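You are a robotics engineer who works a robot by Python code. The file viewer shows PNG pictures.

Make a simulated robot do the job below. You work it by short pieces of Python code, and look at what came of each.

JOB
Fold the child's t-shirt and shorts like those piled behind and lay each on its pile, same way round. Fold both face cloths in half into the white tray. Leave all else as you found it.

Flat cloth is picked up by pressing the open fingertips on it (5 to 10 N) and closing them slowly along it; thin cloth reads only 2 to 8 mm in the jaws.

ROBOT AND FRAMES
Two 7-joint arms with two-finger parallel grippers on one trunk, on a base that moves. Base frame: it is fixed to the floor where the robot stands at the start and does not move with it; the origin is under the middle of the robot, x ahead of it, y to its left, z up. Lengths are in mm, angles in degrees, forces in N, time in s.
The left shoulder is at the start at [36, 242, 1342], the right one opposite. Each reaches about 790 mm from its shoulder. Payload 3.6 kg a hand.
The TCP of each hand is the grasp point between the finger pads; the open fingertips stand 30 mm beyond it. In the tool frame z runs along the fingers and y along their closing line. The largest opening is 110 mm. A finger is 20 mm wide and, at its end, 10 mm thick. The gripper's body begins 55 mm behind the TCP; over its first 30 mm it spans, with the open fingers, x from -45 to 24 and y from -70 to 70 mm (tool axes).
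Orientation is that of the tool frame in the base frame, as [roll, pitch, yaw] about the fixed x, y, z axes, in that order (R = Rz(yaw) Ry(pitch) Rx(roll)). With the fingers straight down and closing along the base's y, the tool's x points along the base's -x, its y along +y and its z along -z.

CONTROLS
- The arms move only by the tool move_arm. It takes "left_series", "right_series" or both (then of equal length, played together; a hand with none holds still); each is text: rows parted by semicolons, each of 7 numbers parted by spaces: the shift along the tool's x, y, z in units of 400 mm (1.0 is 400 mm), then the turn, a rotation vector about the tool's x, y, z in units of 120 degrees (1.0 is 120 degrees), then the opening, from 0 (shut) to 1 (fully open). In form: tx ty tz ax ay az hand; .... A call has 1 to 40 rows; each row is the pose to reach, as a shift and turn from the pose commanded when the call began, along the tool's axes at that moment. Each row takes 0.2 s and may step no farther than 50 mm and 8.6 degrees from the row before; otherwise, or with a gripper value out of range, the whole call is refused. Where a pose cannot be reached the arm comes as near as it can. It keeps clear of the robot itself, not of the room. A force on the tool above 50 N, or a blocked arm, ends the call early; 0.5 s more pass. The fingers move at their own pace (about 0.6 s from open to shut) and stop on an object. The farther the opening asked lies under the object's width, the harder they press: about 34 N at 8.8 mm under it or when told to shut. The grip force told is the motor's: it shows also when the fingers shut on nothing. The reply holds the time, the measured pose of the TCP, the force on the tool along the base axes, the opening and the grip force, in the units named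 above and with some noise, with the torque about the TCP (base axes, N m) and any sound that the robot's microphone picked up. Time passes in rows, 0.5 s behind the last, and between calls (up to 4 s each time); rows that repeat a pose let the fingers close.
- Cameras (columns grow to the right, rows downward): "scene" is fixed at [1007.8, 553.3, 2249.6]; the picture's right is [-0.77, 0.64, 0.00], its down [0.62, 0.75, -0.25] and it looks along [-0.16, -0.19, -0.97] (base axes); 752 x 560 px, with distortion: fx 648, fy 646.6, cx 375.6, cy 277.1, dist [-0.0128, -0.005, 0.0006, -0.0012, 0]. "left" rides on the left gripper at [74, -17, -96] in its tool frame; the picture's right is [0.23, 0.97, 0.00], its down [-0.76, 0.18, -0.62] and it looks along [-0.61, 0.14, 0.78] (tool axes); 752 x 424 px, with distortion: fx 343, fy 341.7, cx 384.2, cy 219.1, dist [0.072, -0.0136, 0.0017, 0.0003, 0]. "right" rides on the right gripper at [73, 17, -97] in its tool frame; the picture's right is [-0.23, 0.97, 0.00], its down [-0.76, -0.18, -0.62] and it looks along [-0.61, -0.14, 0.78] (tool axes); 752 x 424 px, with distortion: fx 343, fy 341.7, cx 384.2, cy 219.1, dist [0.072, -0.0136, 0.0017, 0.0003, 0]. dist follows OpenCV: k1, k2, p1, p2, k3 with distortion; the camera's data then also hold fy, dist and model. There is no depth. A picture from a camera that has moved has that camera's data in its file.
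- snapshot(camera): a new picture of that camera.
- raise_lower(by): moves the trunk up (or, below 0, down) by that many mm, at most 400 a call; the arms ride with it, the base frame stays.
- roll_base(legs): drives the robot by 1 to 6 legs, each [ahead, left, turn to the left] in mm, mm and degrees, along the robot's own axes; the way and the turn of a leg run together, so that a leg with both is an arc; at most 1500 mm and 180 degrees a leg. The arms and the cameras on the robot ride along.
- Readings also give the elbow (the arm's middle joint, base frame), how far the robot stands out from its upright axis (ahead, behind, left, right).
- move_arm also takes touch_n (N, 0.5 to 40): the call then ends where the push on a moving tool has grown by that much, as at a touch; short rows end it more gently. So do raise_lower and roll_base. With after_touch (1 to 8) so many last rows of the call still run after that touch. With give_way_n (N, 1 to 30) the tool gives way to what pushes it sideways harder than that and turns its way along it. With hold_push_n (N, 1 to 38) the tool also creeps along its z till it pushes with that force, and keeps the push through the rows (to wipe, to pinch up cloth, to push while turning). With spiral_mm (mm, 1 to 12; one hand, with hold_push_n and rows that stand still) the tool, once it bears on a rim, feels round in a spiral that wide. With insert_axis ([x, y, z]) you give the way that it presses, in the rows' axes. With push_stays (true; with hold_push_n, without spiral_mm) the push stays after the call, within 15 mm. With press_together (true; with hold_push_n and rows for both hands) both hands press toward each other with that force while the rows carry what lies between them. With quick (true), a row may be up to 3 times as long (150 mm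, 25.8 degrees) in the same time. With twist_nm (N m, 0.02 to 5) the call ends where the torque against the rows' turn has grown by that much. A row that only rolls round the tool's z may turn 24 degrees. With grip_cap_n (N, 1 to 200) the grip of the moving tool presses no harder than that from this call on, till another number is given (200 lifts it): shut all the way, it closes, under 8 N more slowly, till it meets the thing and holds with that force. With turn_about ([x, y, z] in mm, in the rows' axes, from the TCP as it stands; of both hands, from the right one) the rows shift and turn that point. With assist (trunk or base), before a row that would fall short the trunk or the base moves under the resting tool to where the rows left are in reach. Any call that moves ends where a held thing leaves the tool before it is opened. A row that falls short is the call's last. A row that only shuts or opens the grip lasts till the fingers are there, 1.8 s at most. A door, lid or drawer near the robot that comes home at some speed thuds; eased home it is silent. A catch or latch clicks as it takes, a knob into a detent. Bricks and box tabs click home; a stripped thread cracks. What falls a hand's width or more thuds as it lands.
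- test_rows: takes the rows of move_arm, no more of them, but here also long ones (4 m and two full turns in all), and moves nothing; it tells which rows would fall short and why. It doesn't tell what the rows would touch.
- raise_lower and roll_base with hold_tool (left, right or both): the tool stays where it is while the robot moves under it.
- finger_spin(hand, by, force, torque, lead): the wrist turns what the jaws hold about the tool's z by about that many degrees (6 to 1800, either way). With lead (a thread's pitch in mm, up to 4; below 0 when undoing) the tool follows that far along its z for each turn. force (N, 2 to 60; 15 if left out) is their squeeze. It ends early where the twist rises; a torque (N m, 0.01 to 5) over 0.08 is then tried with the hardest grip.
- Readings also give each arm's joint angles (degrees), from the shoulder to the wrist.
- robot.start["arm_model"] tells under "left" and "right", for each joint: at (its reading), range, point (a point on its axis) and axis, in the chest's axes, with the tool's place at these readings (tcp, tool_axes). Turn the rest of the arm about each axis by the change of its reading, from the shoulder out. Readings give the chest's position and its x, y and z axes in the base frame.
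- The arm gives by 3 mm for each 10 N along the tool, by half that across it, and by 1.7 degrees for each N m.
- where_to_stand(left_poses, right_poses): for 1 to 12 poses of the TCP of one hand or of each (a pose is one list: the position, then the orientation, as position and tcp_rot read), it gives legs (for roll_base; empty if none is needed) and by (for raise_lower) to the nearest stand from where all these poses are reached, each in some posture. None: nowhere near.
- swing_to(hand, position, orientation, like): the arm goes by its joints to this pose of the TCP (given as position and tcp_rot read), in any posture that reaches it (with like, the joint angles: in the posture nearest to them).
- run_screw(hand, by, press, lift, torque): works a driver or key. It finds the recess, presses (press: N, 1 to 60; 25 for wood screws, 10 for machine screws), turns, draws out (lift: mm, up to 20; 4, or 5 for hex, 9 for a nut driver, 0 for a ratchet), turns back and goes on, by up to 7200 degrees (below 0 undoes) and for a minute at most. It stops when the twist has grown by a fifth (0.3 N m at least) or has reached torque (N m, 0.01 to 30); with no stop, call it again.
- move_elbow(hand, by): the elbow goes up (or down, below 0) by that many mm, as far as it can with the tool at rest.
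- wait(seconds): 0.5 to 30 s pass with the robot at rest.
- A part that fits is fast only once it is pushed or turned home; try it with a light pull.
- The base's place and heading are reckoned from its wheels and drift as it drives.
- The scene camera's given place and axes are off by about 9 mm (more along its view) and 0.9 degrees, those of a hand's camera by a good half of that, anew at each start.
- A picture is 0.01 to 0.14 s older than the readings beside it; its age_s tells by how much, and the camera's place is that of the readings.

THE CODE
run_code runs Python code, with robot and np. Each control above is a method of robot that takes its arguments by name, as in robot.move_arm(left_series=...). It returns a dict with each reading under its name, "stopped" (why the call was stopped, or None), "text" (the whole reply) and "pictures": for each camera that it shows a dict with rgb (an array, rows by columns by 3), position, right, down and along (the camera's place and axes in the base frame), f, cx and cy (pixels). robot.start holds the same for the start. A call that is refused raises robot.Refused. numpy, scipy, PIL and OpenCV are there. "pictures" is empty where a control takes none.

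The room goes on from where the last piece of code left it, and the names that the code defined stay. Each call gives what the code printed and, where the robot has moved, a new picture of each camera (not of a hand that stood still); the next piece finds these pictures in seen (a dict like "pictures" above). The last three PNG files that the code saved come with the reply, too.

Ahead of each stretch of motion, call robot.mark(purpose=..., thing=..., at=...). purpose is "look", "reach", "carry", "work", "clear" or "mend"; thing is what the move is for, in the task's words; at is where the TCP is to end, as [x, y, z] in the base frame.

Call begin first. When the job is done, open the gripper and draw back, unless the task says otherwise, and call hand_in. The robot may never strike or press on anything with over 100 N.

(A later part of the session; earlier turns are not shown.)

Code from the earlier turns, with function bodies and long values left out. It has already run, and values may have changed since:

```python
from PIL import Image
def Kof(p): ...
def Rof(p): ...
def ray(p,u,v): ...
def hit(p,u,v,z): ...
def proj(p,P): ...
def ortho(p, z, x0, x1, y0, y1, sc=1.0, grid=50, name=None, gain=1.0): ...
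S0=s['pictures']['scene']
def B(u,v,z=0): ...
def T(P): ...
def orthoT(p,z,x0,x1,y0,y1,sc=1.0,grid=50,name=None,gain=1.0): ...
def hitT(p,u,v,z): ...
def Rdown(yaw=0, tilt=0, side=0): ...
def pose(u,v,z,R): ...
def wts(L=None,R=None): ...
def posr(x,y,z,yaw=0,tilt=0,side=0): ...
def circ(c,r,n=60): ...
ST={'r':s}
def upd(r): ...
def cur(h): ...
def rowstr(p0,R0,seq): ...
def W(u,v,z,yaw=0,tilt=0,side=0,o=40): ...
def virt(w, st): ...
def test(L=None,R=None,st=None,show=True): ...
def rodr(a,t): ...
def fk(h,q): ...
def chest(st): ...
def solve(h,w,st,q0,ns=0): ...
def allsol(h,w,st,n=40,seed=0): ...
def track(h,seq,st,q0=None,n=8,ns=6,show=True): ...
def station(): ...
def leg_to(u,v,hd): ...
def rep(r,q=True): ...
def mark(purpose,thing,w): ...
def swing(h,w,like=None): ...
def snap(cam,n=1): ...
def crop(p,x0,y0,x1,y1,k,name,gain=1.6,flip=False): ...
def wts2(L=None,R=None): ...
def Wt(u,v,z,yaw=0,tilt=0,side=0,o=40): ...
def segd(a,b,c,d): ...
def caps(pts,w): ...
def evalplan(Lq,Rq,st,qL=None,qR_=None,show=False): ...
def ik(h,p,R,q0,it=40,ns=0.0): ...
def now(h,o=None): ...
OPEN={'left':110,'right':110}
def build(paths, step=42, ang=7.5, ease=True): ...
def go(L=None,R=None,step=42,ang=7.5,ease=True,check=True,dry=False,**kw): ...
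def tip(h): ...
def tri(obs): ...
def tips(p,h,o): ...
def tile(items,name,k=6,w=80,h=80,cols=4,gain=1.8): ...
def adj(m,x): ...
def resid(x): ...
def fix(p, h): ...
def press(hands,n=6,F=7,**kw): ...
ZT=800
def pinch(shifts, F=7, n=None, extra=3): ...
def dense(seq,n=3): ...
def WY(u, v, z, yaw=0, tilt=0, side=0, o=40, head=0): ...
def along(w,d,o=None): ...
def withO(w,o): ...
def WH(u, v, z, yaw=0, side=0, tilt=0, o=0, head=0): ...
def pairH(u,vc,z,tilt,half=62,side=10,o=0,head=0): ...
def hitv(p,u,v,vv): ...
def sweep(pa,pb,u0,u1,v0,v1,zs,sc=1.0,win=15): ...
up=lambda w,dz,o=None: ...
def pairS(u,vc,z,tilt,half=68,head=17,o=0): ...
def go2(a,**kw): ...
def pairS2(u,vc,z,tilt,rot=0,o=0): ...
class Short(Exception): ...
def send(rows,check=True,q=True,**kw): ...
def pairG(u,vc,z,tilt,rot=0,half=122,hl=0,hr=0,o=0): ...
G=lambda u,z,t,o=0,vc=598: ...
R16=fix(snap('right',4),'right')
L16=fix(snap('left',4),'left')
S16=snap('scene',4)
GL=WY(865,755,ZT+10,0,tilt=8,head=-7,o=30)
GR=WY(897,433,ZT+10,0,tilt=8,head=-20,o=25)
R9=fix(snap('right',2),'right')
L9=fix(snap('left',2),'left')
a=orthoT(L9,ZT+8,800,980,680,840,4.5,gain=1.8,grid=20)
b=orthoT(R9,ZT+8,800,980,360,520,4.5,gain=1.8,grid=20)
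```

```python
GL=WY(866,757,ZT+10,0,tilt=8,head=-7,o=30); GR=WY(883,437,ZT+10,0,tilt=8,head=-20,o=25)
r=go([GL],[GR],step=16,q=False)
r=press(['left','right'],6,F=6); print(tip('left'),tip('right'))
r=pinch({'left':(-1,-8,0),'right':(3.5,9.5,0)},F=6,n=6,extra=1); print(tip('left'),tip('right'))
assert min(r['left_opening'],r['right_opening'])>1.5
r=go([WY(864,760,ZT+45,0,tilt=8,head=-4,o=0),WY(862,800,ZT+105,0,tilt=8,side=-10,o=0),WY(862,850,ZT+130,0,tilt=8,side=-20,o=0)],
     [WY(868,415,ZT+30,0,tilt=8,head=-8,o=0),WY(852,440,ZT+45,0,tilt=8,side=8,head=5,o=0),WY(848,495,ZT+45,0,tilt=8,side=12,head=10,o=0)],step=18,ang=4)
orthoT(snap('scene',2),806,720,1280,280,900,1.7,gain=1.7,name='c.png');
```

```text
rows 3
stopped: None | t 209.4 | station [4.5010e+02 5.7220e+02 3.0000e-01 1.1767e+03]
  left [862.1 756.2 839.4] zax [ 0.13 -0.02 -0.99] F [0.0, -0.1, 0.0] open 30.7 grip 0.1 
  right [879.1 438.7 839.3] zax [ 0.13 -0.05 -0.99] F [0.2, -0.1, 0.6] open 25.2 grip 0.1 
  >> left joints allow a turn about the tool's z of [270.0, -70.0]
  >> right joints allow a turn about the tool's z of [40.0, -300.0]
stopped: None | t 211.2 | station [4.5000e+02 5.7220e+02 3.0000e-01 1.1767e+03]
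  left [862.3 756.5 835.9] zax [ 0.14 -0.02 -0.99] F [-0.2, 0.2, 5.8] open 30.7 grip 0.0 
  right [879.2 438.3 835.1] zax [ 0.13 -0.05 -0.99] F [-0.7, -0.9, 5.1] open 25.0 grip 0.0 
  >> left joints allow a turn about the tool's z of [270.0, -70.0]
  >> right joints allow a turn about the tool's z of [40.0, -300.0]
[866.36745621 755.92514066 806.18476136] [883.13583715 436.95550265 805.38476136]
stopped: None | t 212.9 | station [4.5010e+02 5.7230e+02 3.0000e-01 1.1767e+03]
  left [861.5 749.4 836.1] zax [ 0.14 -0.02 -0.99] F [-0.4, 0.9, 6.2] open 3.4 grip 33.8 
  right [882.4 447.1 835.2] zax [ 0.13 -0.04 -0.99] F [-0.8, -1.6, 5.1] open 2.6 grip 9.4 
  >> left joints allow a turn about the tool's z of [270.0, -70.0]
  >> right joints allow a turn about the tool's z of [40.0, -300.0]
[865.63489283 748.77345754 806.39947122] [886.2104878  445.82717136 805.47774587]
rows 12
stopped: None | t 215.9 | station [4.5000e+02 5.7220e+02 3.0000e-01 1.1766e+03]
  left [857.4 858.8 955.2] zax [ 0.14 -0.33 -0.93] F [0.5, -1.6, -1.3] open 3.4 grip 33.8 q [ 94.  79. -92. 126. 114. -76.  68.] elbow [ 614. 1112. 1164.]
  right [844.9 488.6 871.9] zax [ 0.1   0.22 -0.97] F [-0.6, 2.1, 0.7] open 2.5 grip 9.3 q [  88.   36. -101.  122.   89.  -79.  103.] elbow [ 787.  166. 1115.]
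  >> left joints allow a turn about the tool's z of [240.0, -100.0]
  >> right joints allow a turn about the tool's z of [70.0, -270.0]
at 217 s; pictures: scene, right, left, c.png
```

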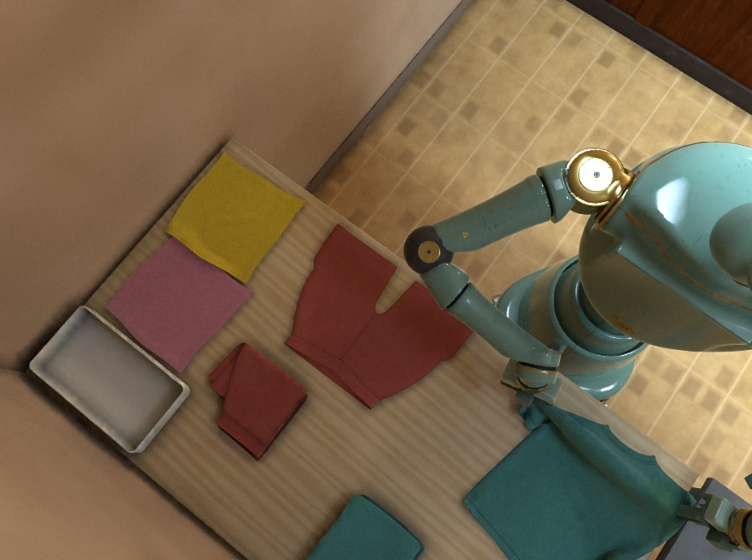

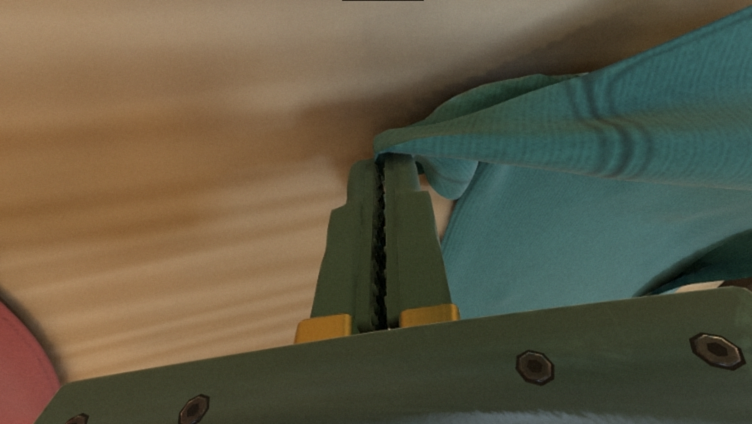

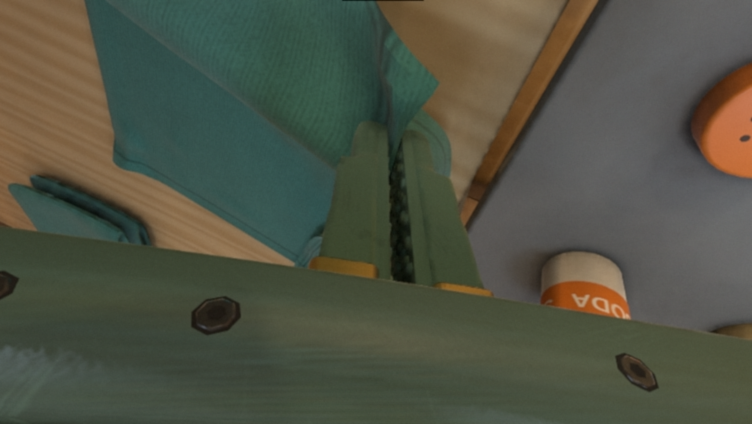

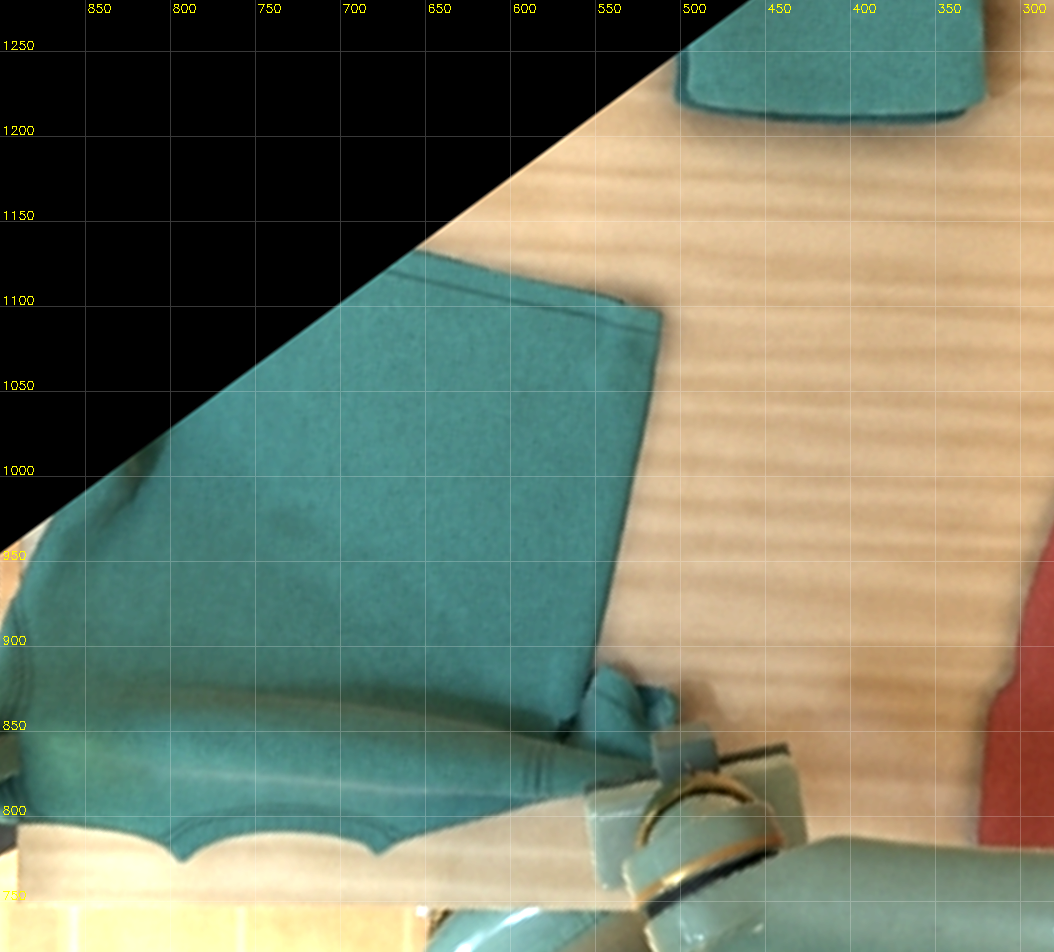

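```python
r=go([WY(846,808,ZT+88,0,tilt=8,side=-16,o=0),WY(830,768,ZT+45,0,tilt=8,side=-8,o=0),WY(820,742,ZT+16,0,tilt=8,side=0,o=0)],
     [WY(828,450,ZT+38,0,tilt=8,side=12,head=8,o=0),WY(810,408,ZT+25,0,tilt=8,side=12,head=6,o=0),WY(800,381,ZT+14,0,tilt=8,side=12,head=5,o=0)],step=16,ang=4)
orthoT(snap('scene',2),806,680,1240,280,900,1.7,gain=1.7,name='c.png');
```

```text
rows 11
stopped: None | t 220.4 | station [4.501e+02 5.722e+02 3.000e-01 1.176e+03]
  left [815.6 742.5 847.1] zax [ 0.14 -0.01 -0.99] F [0.2, -1.6, -0.2] open 3.4 grip 34.9 q [  86.   47. -106.  130.   85.  -91.  116.] elbow [ 752. 1020. 1114.]
  right [796.7 374.1 842.6] zax [ 0.12  0.22 -0.97] F [-0.3, 2.0, 0.5] open 2.5 grip 9.7 q [  81.   61. -104.  134.   78.  -73.   95.] elbow [ 690.   68. 1112.]
  >> left joints allow a turn about the tool's z of [290.0, -50.0]
  >> right joints allow a turn about the tool's z of [70.0, -280.0]
at 220 s; pictures: scene, right, left, c.png
```

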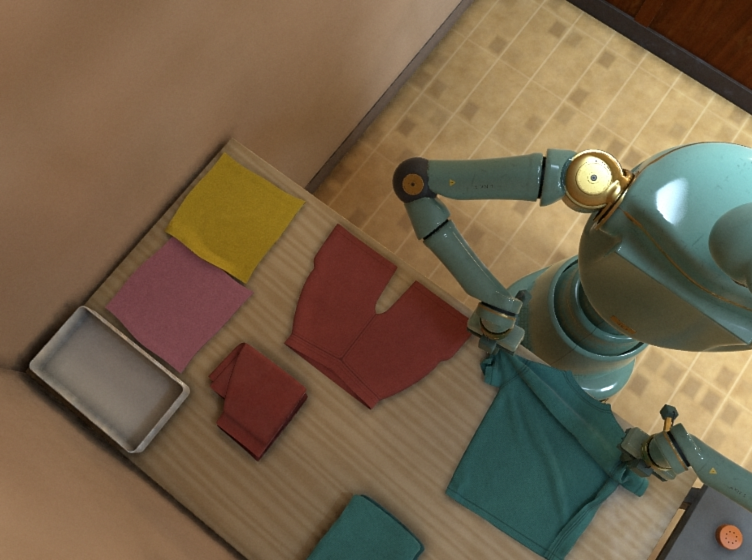

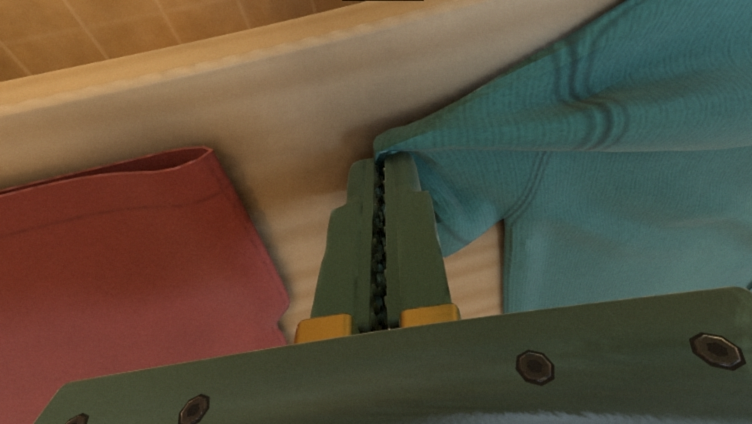

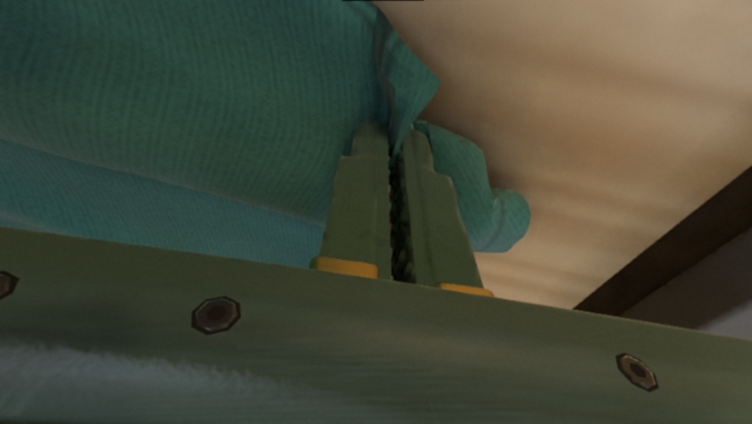

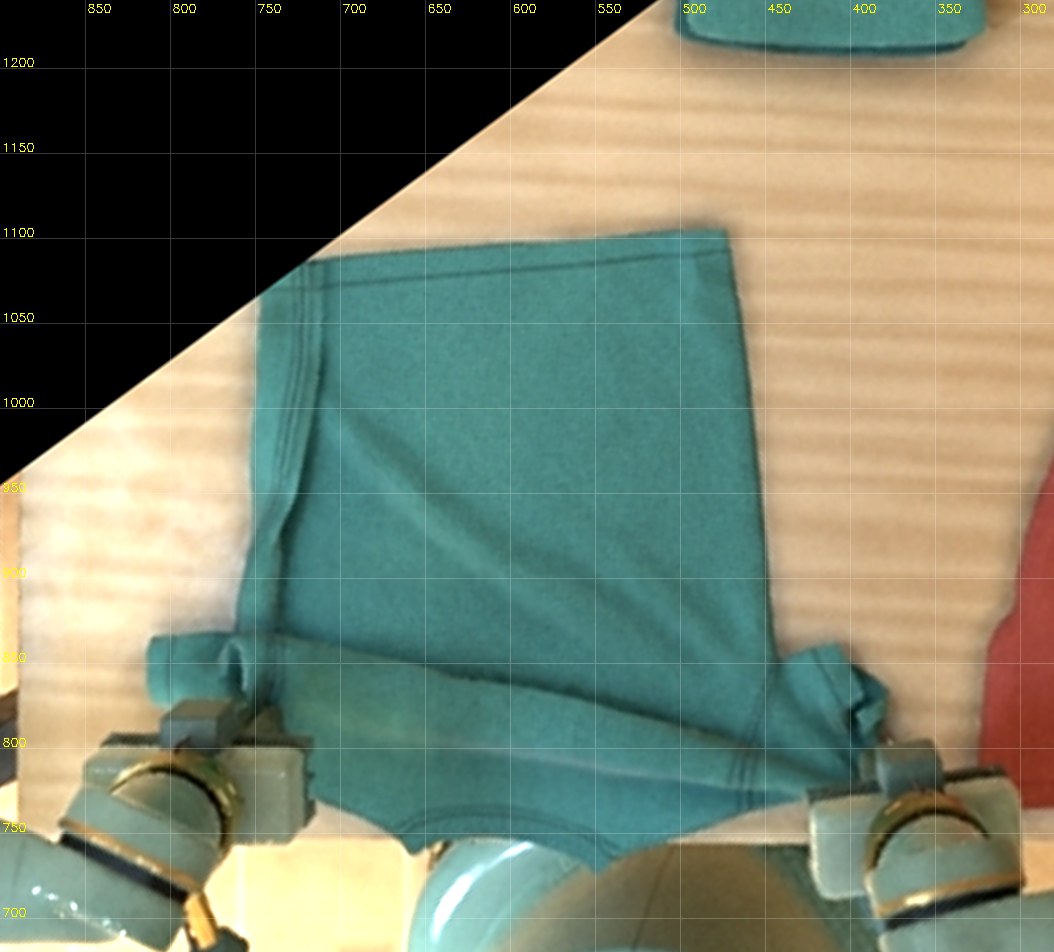

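```python
def release(hands,o=20,back=(-12,-38),dz=0):
    rows={}
    for h in hands:
        w=now(h,0); rows[h]=[withO(w,o*0.55),up(w,1.5,o)]+[up(along(w,b,o),dz*(i+1)/len(back)) for i,b in enumerate(back)]
    return send(rows,q=False)
mark('mend',"pleat across the t-shirt",WY(1155,615,ZT+8,0,tilt=38))
r=release(['left','right'],22)
PR=WY(774,605,ZT+10,0,tilt=-8,o=90); PL=WY(1078,620,ZT+16,0,tilt=36,o=90)
r=go([WY(930,720,ZT+85,0,tilt=22,o=60),up(PL,40),PL],[WY(790,470,ZT+70,0,tilt=-4,o=60),up(PR,40),PR])
```

```text
stopped: None | t 226.5 | station [4.500e+02 5.722e+02 3.000e-01 1.176e+03]
  left [810.4 742.2 884.2] zax [ 0.13 -0.   -0.99] F [0.5, 0.0, -0.7] open 22.4 grip 0.1 
  right [792.6 365.5 879.7] zax [ 0.12  0.22 -0.97] F [0.0, -0.2, 0.4] open 21.4 grip 0.0 
  >> left joints allow a turn about the tool's z of [290.0, -50.0]
  >> right joints allow a turn about the tool's z of [70.0, -260.0]
rows 11
stopped: None | t 229.2 | station [4.5010e+02 5.7220e+02 3.0000e-01 1.1771e+03]
  left [1061.1  620.4  840.4] zax [ 0.59 -0.   -0.81] F [0.2, 0.2, -0.5] open 88.4 grip 0.1 q [  82.   15. -100.   80.   60.  -76.  104.] elbow [ 820.  865. 1081.]
  right [778.7 605.6 839.1] zax [-0.14 -0.   -0.99] F [-0.5, 0.0, 0.5] open 88.5 grip 0.1 q [  88.    5. -107.  103.  109.  -89.  126.] elbow [ 832.  330. 1107.]
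  >> left joints allow a turn about the tool's z of [290.0, -110.0]
  >> right joints allow a turn about the tool's z of [50.0, -310.0]
at 229 s; pictures: scene, right, left
```

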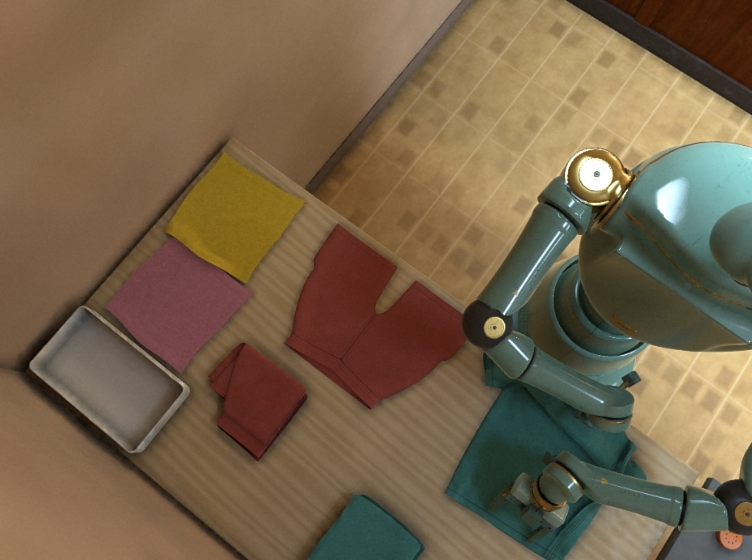

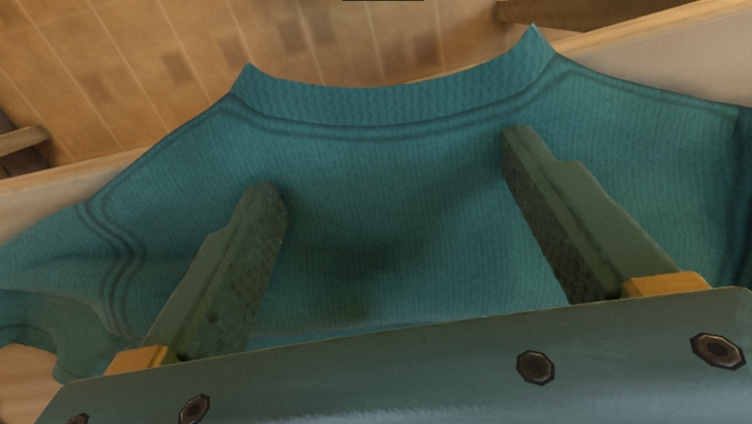

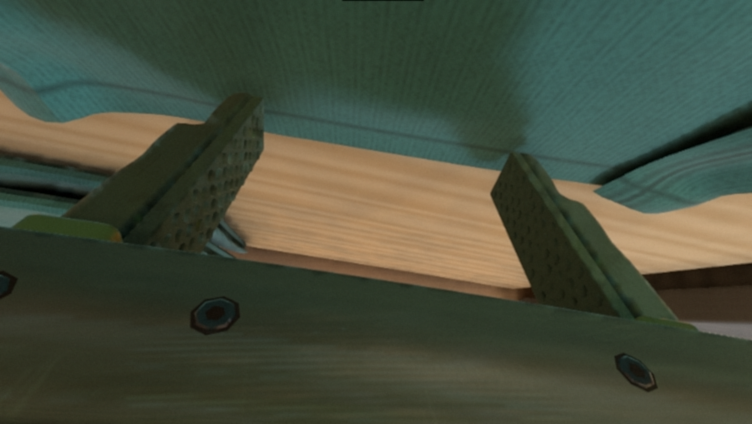

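```python
r=press(['left','right'],10,F=5); print(tip('left'),tip('right'))
w=now('left',OPEN['left'])
rows={'left':[(w[0]+B(d,0.06*d),w[1],w[2]) for d in (5,13,23,34,45,56,66,74,80)]}
r=send(rows,check=False,q=False,hold_push_n=4); print(tip('left'),tip('right'))
orthoT(snap('scene',2),806,680,1240,280,900,1.7,gain=1.7,name='c.png');
```

```text
stopped: None | t 231.3 | station [4.5020e+02 5.7230e+02 3.0000e-01 1.1771e+03]
  left [1066.7  619.9  833.7] zax [ 0.59 -0.   -0.81] F [-1.9, 0.2, 5.9] open 88.4 grip 0.1 
  right [777.5 605.4 833.9] zax [-0.14 -0.   -0.99] F [0.3, 0.5, 4.3] open 88.5 grip 0.2 
  >> left joints allow a turn about the tool's z of [290.0, -110.0]
  >> right joints allow a turn about the tool's z of [50.0, -310.0]
[1084.41625401  619.89121944  809.52218836] [773.44223626 605.36556852 804.17774587]
stopped: None | t 233.5 | station [4.5000e+02 5.7220e+02 3.0000e-01 1.1769e+03]
  left [1146.2  624.5  832.5] zax [ 0.59  0.   -0.81] F [-2.4, -0.5, 2.4] open 88.4 grip 0.2 
  right [777.3 605.4 833.9] zax [-0.14 -0.   -0.99] F [0.6, 0.5, 4.1] open 88.5 grip 0.0 
  >> left joints allow a turn about the tool's z of [250.0, -100.0]
[1163.87237584  624.6326868   808.26030348] [773.22407016 605.31654248 804.17774587]
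at 234 s; pictures: scene, right, left, c.png
```

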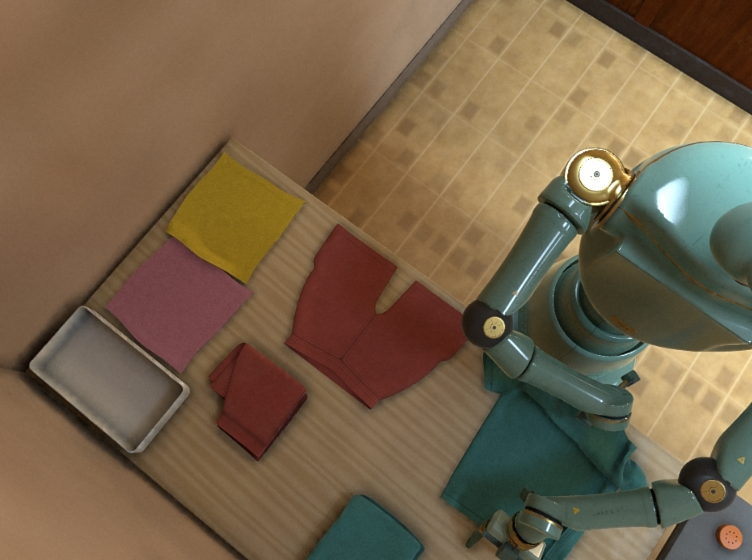

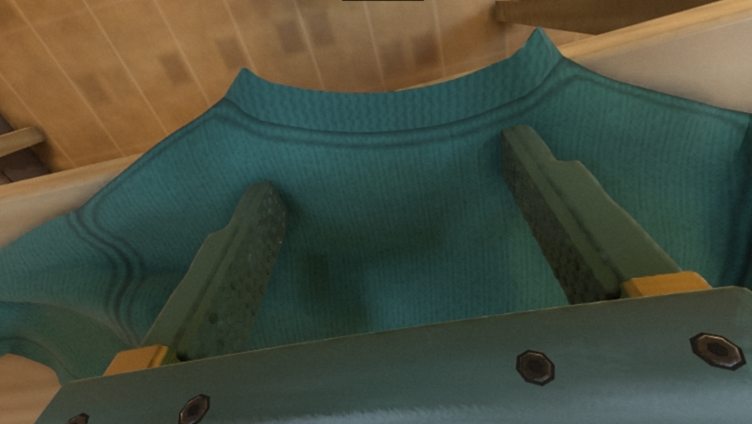

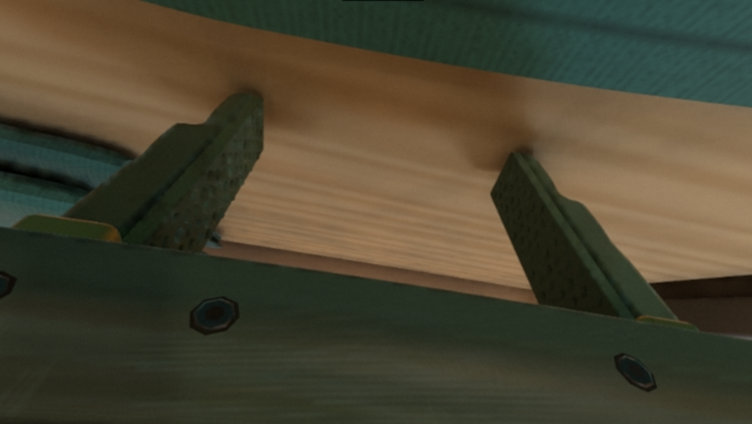

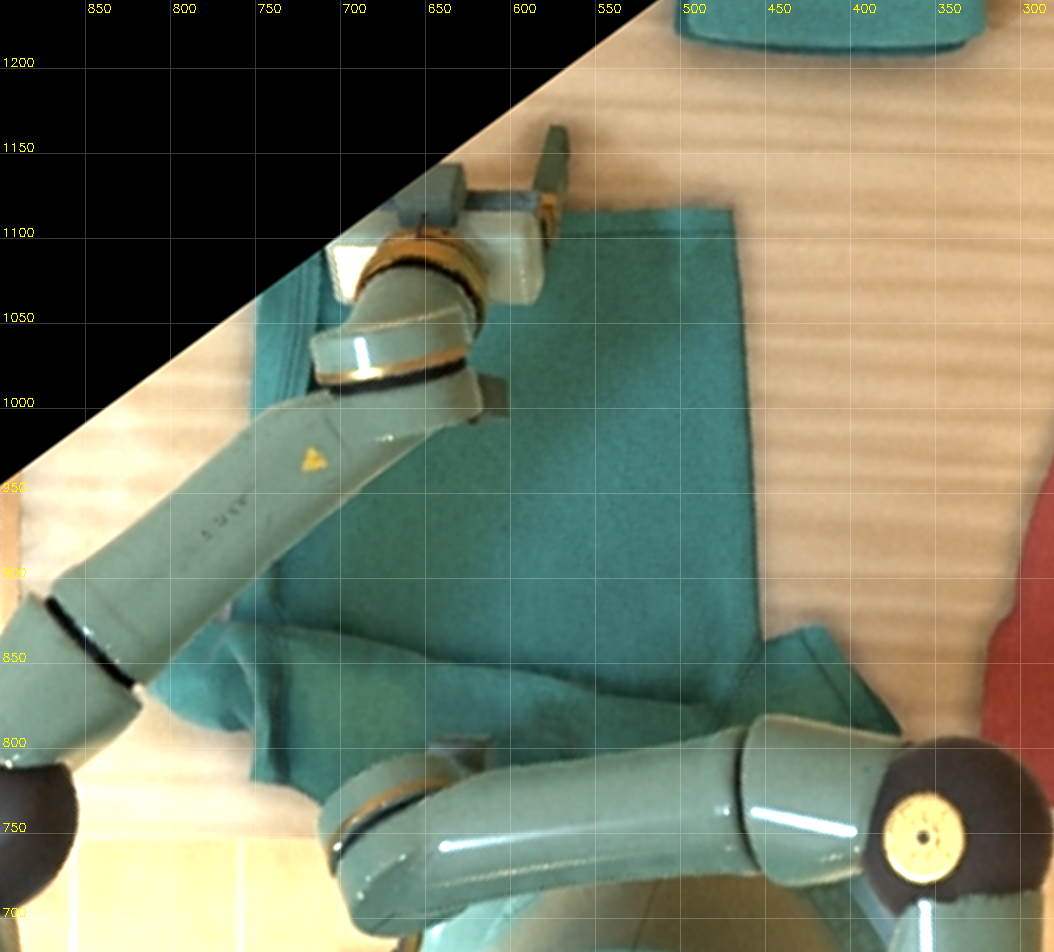

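```python
PL=WY(1100,655,ZT+13,0,tilt=34,o=34)
r=go([WY(1140,635,ZT+32,0,tilt=35,o=55),WY(1102,655,ZT+26,0,tilt=34,o=34),PL],step=20,q=False)
r=press(['left'],5,F=7); print(tip('left'))
r=pinch({'left':(0,0,0)},F=7,n=5,extra=0); print(tip('left'))
assert r['left_opening']>1.5
t=tip('left')
r=go([WY(t[0]+12,t[1],ZT+20,0,tilt=35,o=0),WY(t[0]+68,t[1]+2,ZT+20,0,tilt=38,o=0)],step=8,q=False,touch_n=3)
print(tip('left'))
orthoT(snap('scene',2),806,680,1240,280,900,1.7,gain=1.7,name='c.png');
```

```text
rows 6
stopped: None | t 235.1 | station [4.5010e+02 5.7220e+02 3.0000e-01 1.1762e+03]
  left [1084.6  655.5  836.6] zax [ 0.56 -0.   -0.83] F [0.1, -0.4, -0.5] open 33.5 grip 0.1 
  right [777.5 605.4 833.9] zax [-0.14 -0.   -0.99] F [-0.4, -0.1, 4.6] open 88.5 grip 0.1 
  >> left joints allow a turn about the tool's z of [280.0, -130.0]
stopped: None | t 236.3 | station [4.5000e+02 5.7220e+02 3.0000e-01 1.1764e+03]
  left [1087.8  655.4  834. ] zax [ 0.56 -0.   -0.83] F [-1.1, 0.2, 5.0] open 33.5 grip 0.1 
  right [777.4 605.4 833.9] zax [-0.13 -0.   -0.99] F [0.5, 0.2, 5.0] open 88.5 grip 0.0 
  >> left joints allow a turn about the tool's z of [280.0, -130.0]
[1104.65598251  655.36664456  809.18762056]
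stopped: None | t 238.5 | station [4.5000e+02 5.7220e+02 3.0000e-01 1.1764e+03]
  left [1088.8  654.5  833.8] zax [ 0.57 -0.   -0.82] F [-0.7, 0.9, 7.6] open 2.9 grip 29.5 
  right [777.3 605.6 833.8] zax [-0.13 -0.   -0.99] F [0.9, -1.1, 6.5] open 88.5 grip 0.1 
  >> left joints allow a turn about the tool's z of [280.0, -130.0]
[1105.84947682  654.4656055   809.10594656]
rows 9
stopped: None | t 241.9 | station [4.5000e+02 5.7220e+02 3.0000e-01 1.1763e+03]
  left [1155.   656.9  838.8] zax [ 0.61 -0.   -0.79] F [-2.0, -1.3, -0.6] open 2.9 grip 29.8 
  right [777.9 605.7 833.8] zax [-0.13 -0.   -0.99] F [0.5, -0.4, 6.7] open 88.4 grip 0.0 
  >> left joints allow a turn about the tool's z of [250.0, -140.0]
[1173.24253813  656.80528404  814.96788807]
at 242 s; pictures: scene, left, c.png
```

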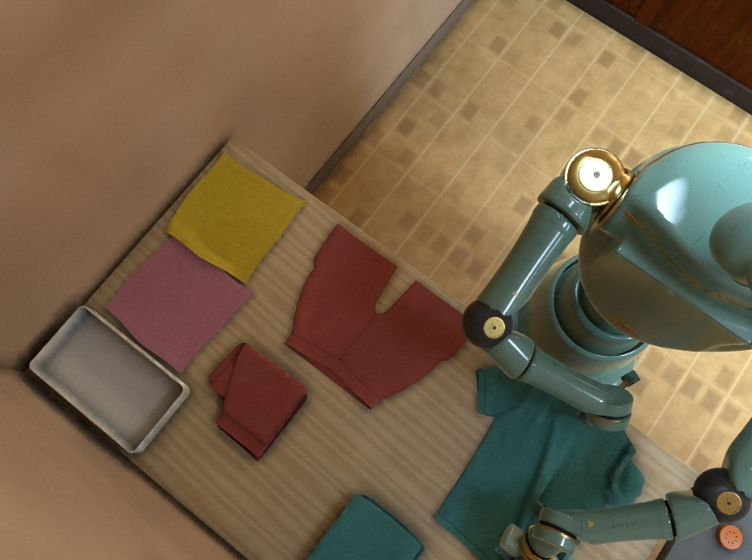

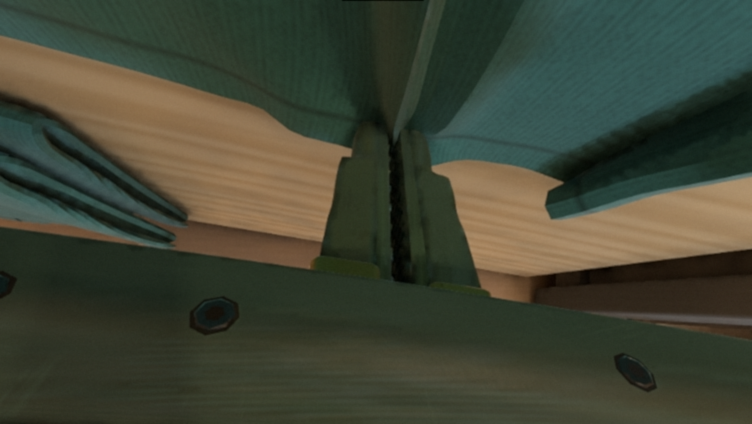

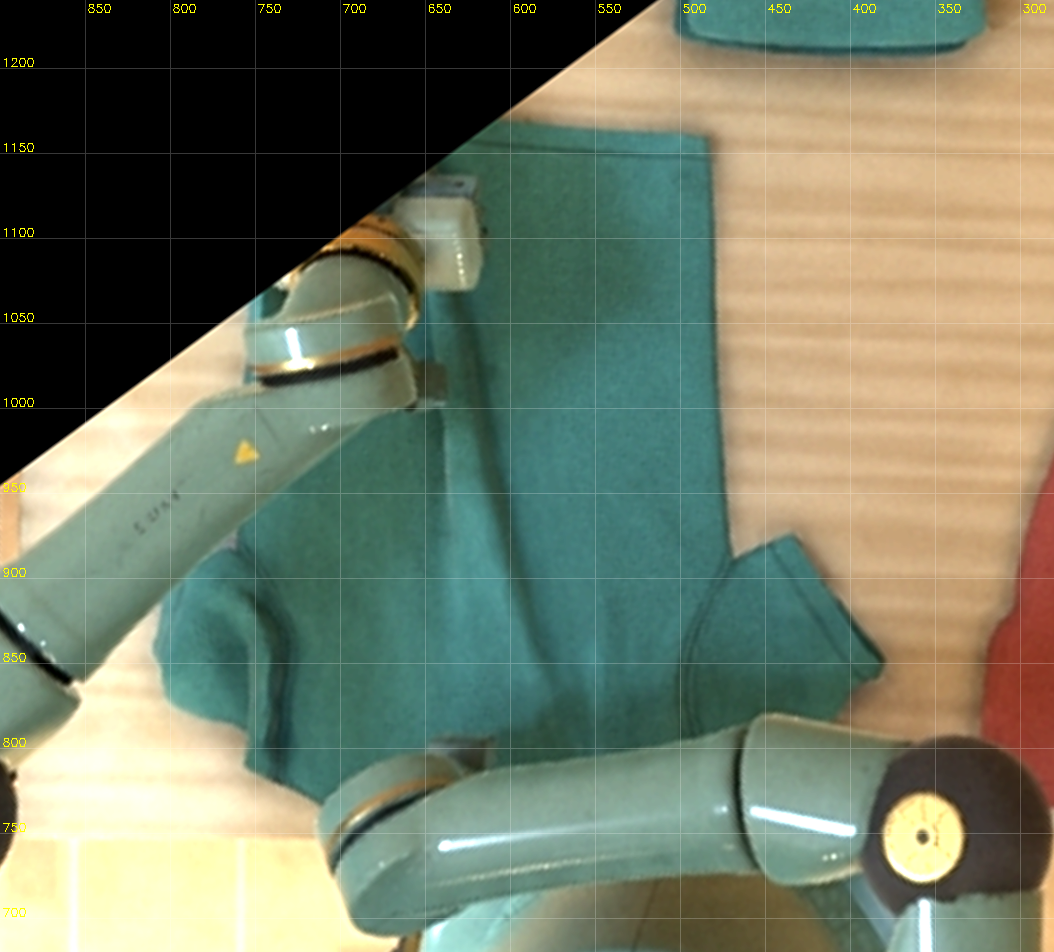

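```python
p=snap('scene',3)
orthoT(p,803,680,1480,-450,950,1.0,100,'o_all.png',1.0)
print(station(), tip('left'), tip('right'), OPEN)
```

```text
(np.float64(450.04784357242255), np.float64(572.2431812575946), 0.29999999999999893, 1176.3) [1173.24253813  656.80528404  814.96788807] [773.85778978 605.62277095 804.07054929] {'left': np.float64(0.0), 'right': np.float64(90.0)}
at 242 s; pictures: o_all.png
```

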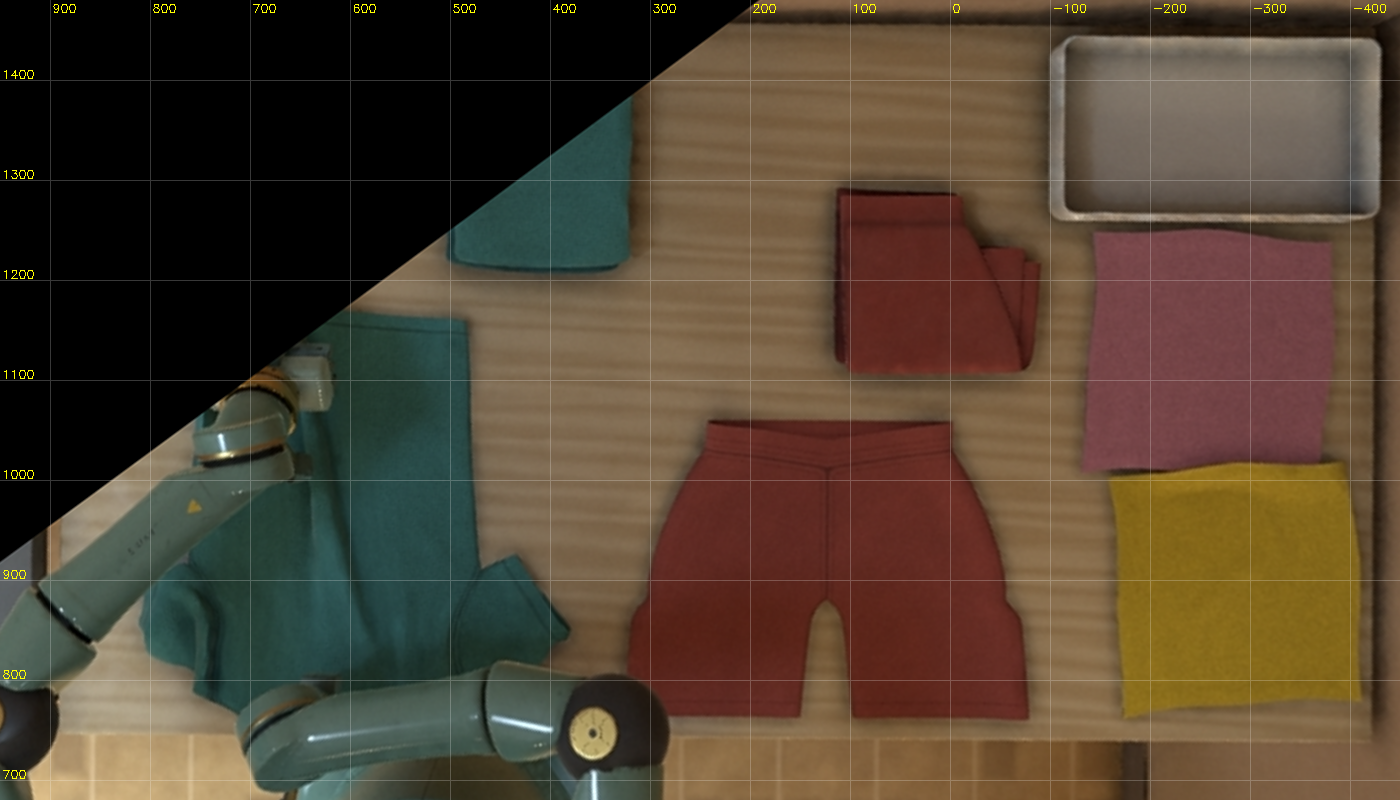

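```python
pl=fix(snap('left',2),'left'); pr=fix(snap('right',2),'right')
from PIL import Image
Image.fromarray(np.vstack([pl['rgb'],pr['rgb']])).resize((1128,1272)).save('hc.png')
Image.fromarray(p['rgb']).resize((1504,1120)).save('sc.png')
orthoT(S0,803,680,1480,-450,950,1.0,100,'o_s0.png',1.0)
```

```text
at 242 s; pictures: hc.png, sc.png, o_s0.png
```

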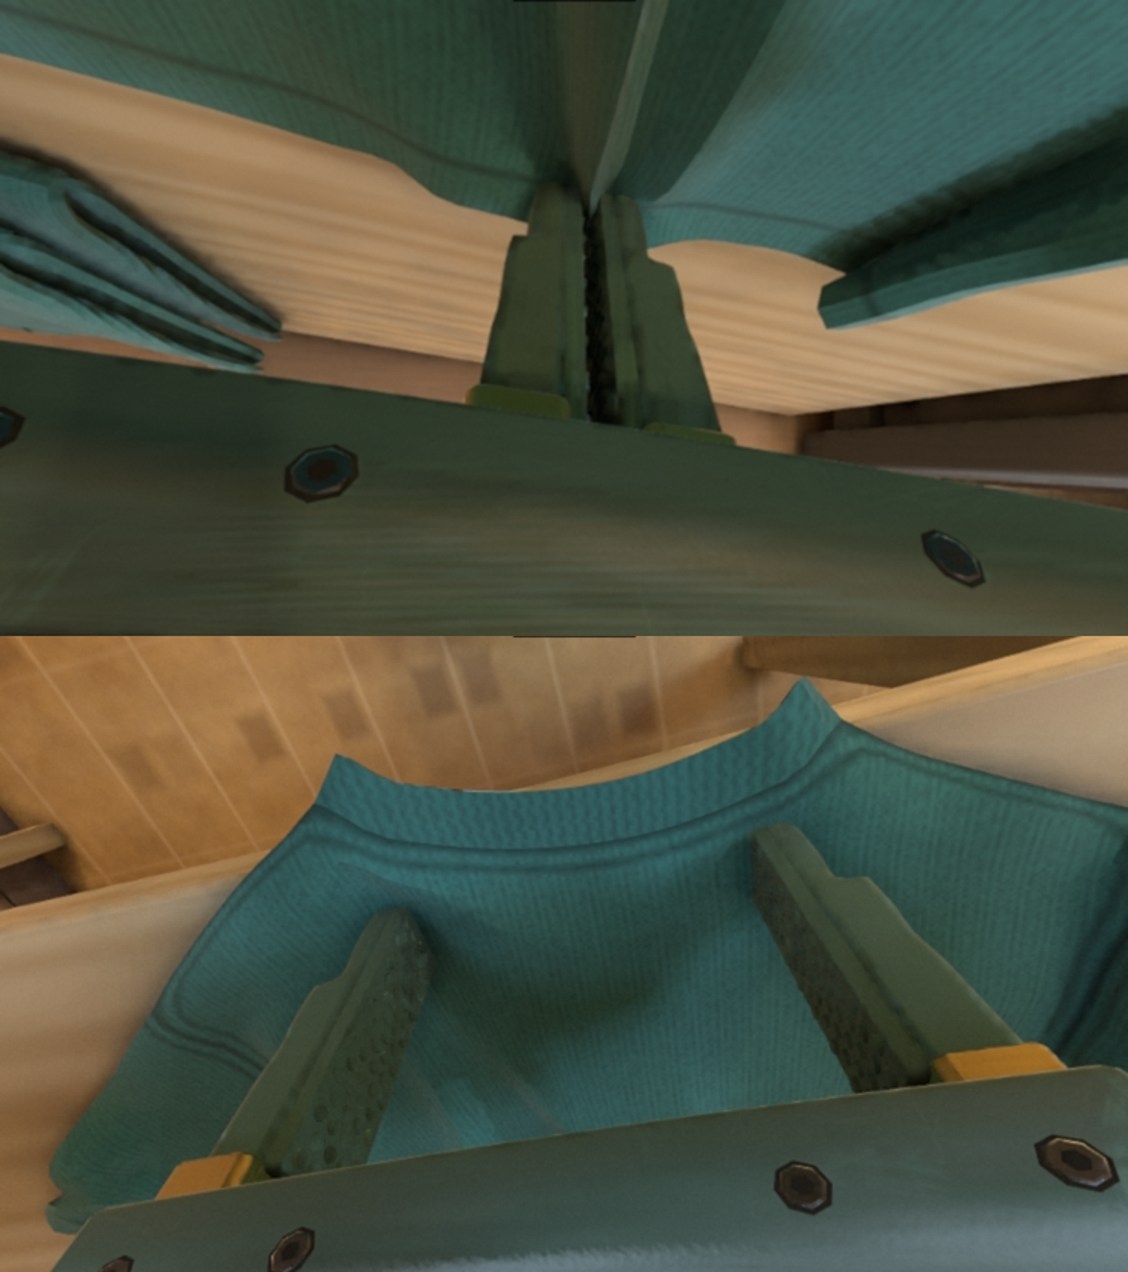

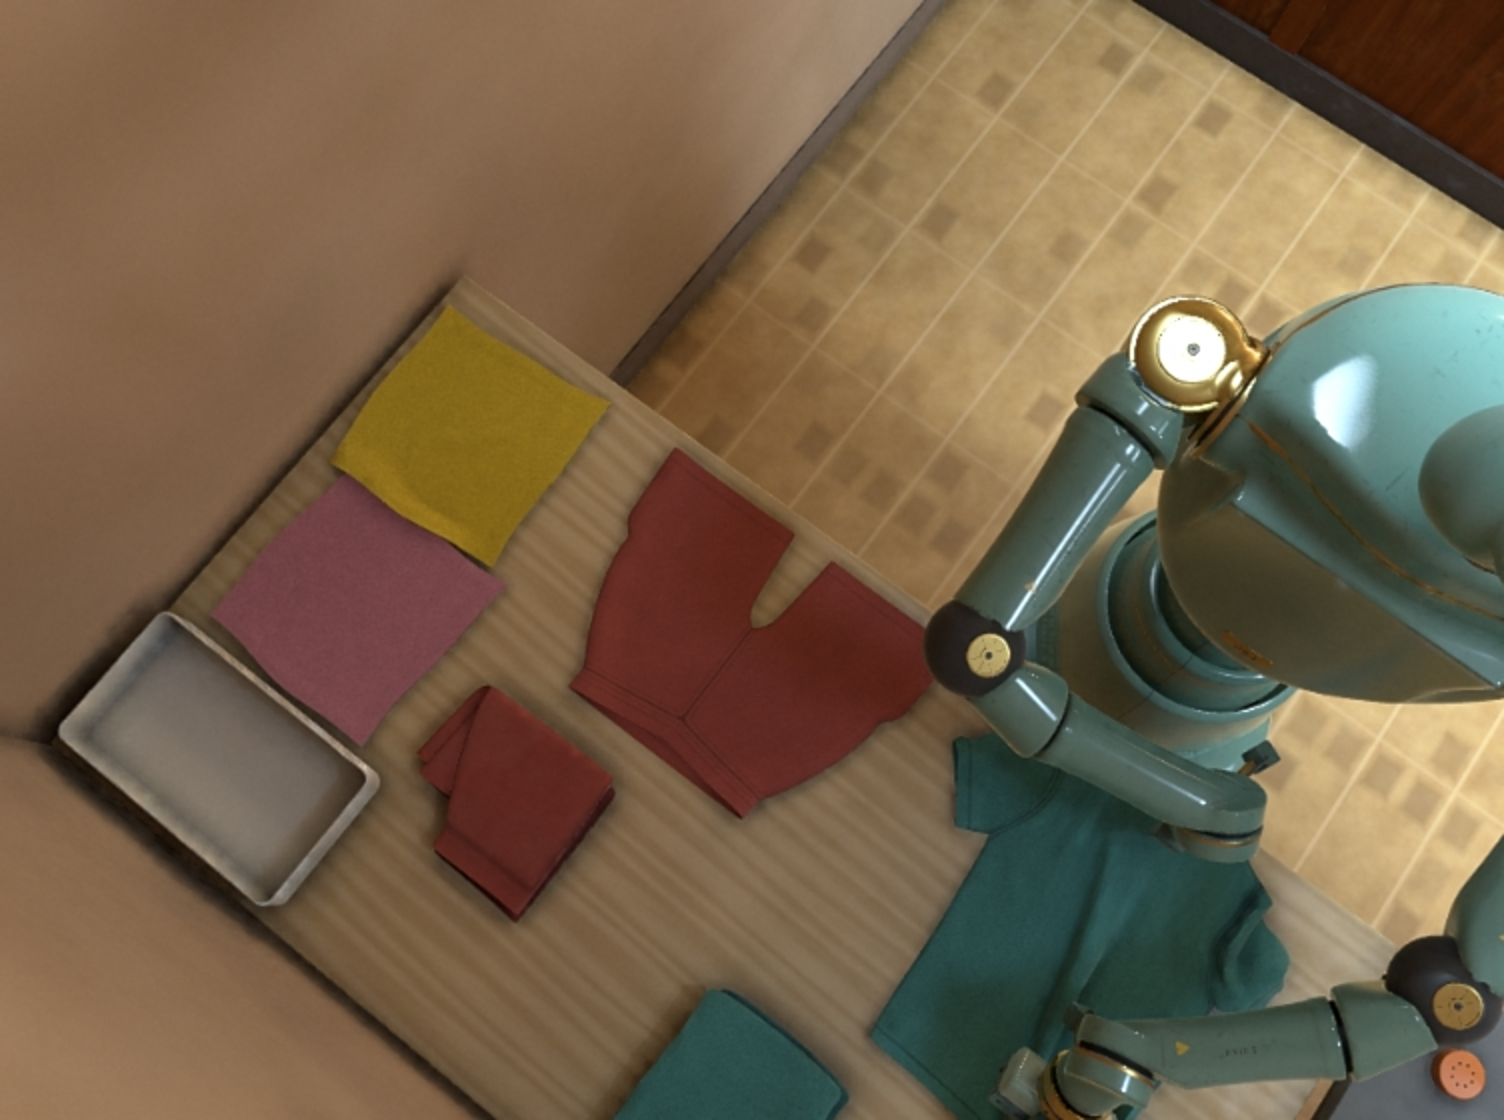

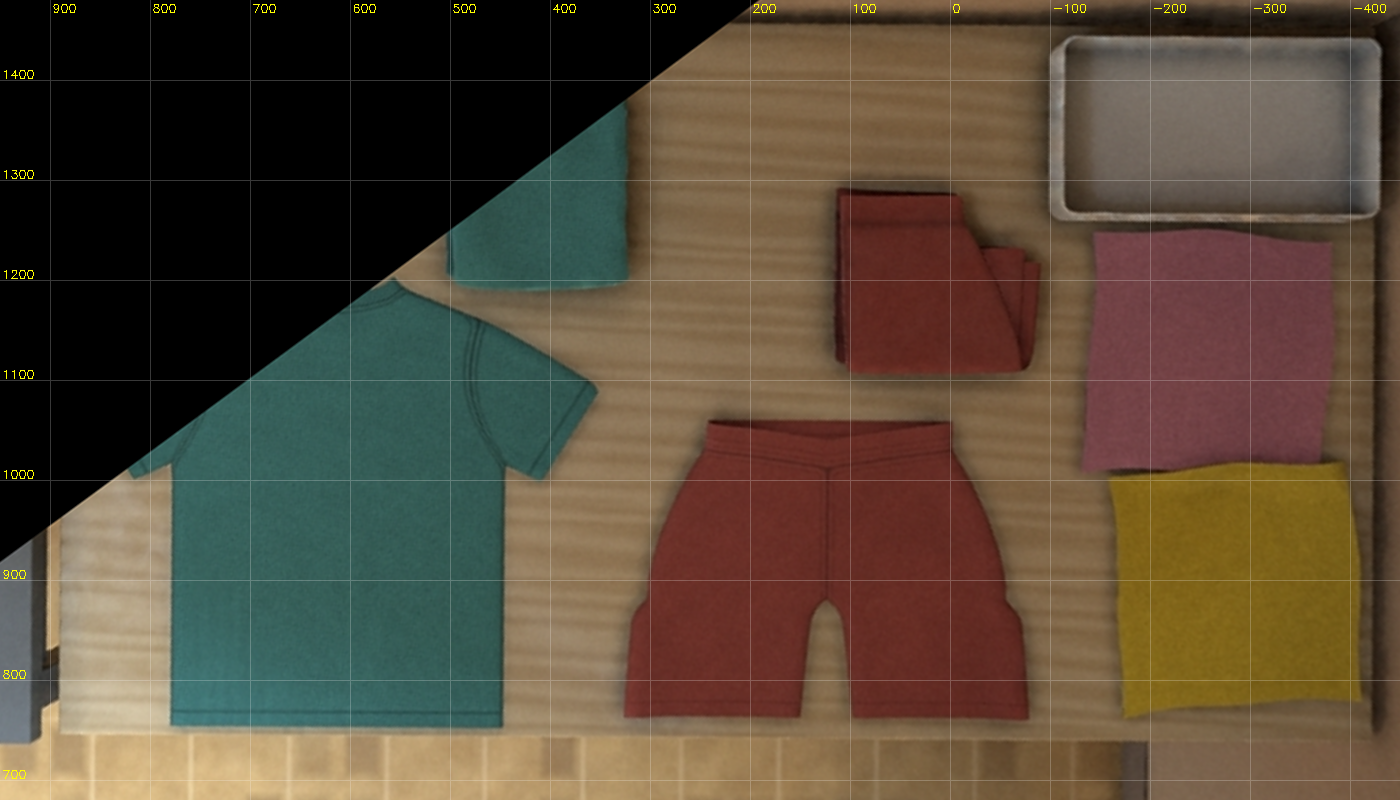

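```python
print(ST)
orthoT(pl,806,950,1300,450,900,2.0,50,'ol.png',1.6)
orthoT(p,806,700,1200,350,900,2.0,50,'os.png',1.6)
```

```text
{'r': {'stopped': None, 'text': "clock: 241.9\nleft_position: [963.4, 915.1, 838.8]\nleft_tcp_rot: [-179.7, 37.4, -165.8]\nleft_force: [-2.0, -1.3, -0.6]\nleft_moment: [-0.01, 0.01, 0.01]\nleft_opening: 2.9\nleft_finger_force: 29.8\nleft_joint angles: [81.2, 8.6, -94.2, 51.0, 62.4, -58.6, 76.8]\nleft_elbow: [599.1, 1003.3, 1076.1]\nright_position: [609.6, 774.8, 833.8]\nright_tcp_rot: [-179.9, -7.7, -166.2]\nright_force: [0.5, -0.4, 6.7]\nright_moment: [0.08, -0.07, 0.08]\nright_opening: 88.4\nright_finger_force: 0.0\nright_joint angles: [87.6, 4.9, -107.1, 102.7, 108.2, -88.2, 125.4]\nright_elbow: [726.8, 520.2, 1103.0]\nleft joints allow a turn about the tool's z of: [250.0, -140.0]\ntrunk travel left (down, up): [-290.0, 473.0]\nrobot x, y, heading: [299.4, 663.6, 14.2]\nstands out: [730.0, 300.0, 330.0, 310.0]\nchest position: [354.6, 674.8, 1176.3]\nchest axes: [[0.9587, 0.2372, -0.1572], [-0.2402, 0.9707, 0.0001], [0.1526, 0.0377, 0.9876]]", 'clock': 241.9, 'left_position': [963.4, 915.1, 838.8], 'left_tcp_rot': [-179.7, 37.4, -165.8], 'left_force': [-2.0, -1.3, -0.6], 'left_moment': [-0.01, 0.01, 0.01], 'left_opening': 2.9, 'left_finger_force': 29.8, 'left_joint angles': [81.2, 8.6, -94.2, 51.0, 62.4, -58.6, 76.8], 'left_elbow': [599.1, 1003.3, 1076.1], 'right_position': [609.6, 774.8, 833.8], 'right_tcp_rot': [-179.9, -7.7, -166.2], 'right_force': [0.5, -0.4, 6.7], 'right_moment': [0.08, -0.07, 0.08], 'right_opening': 88.4, 'right_finger_force': 0.0, 'right_joint angles': [87.6, 4.9, -107.1, 102.7, 108.2, -88.2, 125.4], 'right_elbow': [726.8, 520.2, 1103.0], "left joints allow a turn about the tool's z of": [250.0, -140.0], 'trunk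 travel left (down, up)': [-290.0, 473.0], 'robot x, y, heading': [299.4, 663.6, 14.2], 'stands out': [730.0, 300.0, 330.0, 310.0], 'chest position': [354.6, 674.8, 1176.3], 'chest axes': [[0.9587, 0.2372, -0.1572], [-0.2402, 0.9707, 0.0001], [0.1526, 0.0377, 0.9876]], 'pictures': {}}}
at 242 s; pictures: ol.png, os.png
```

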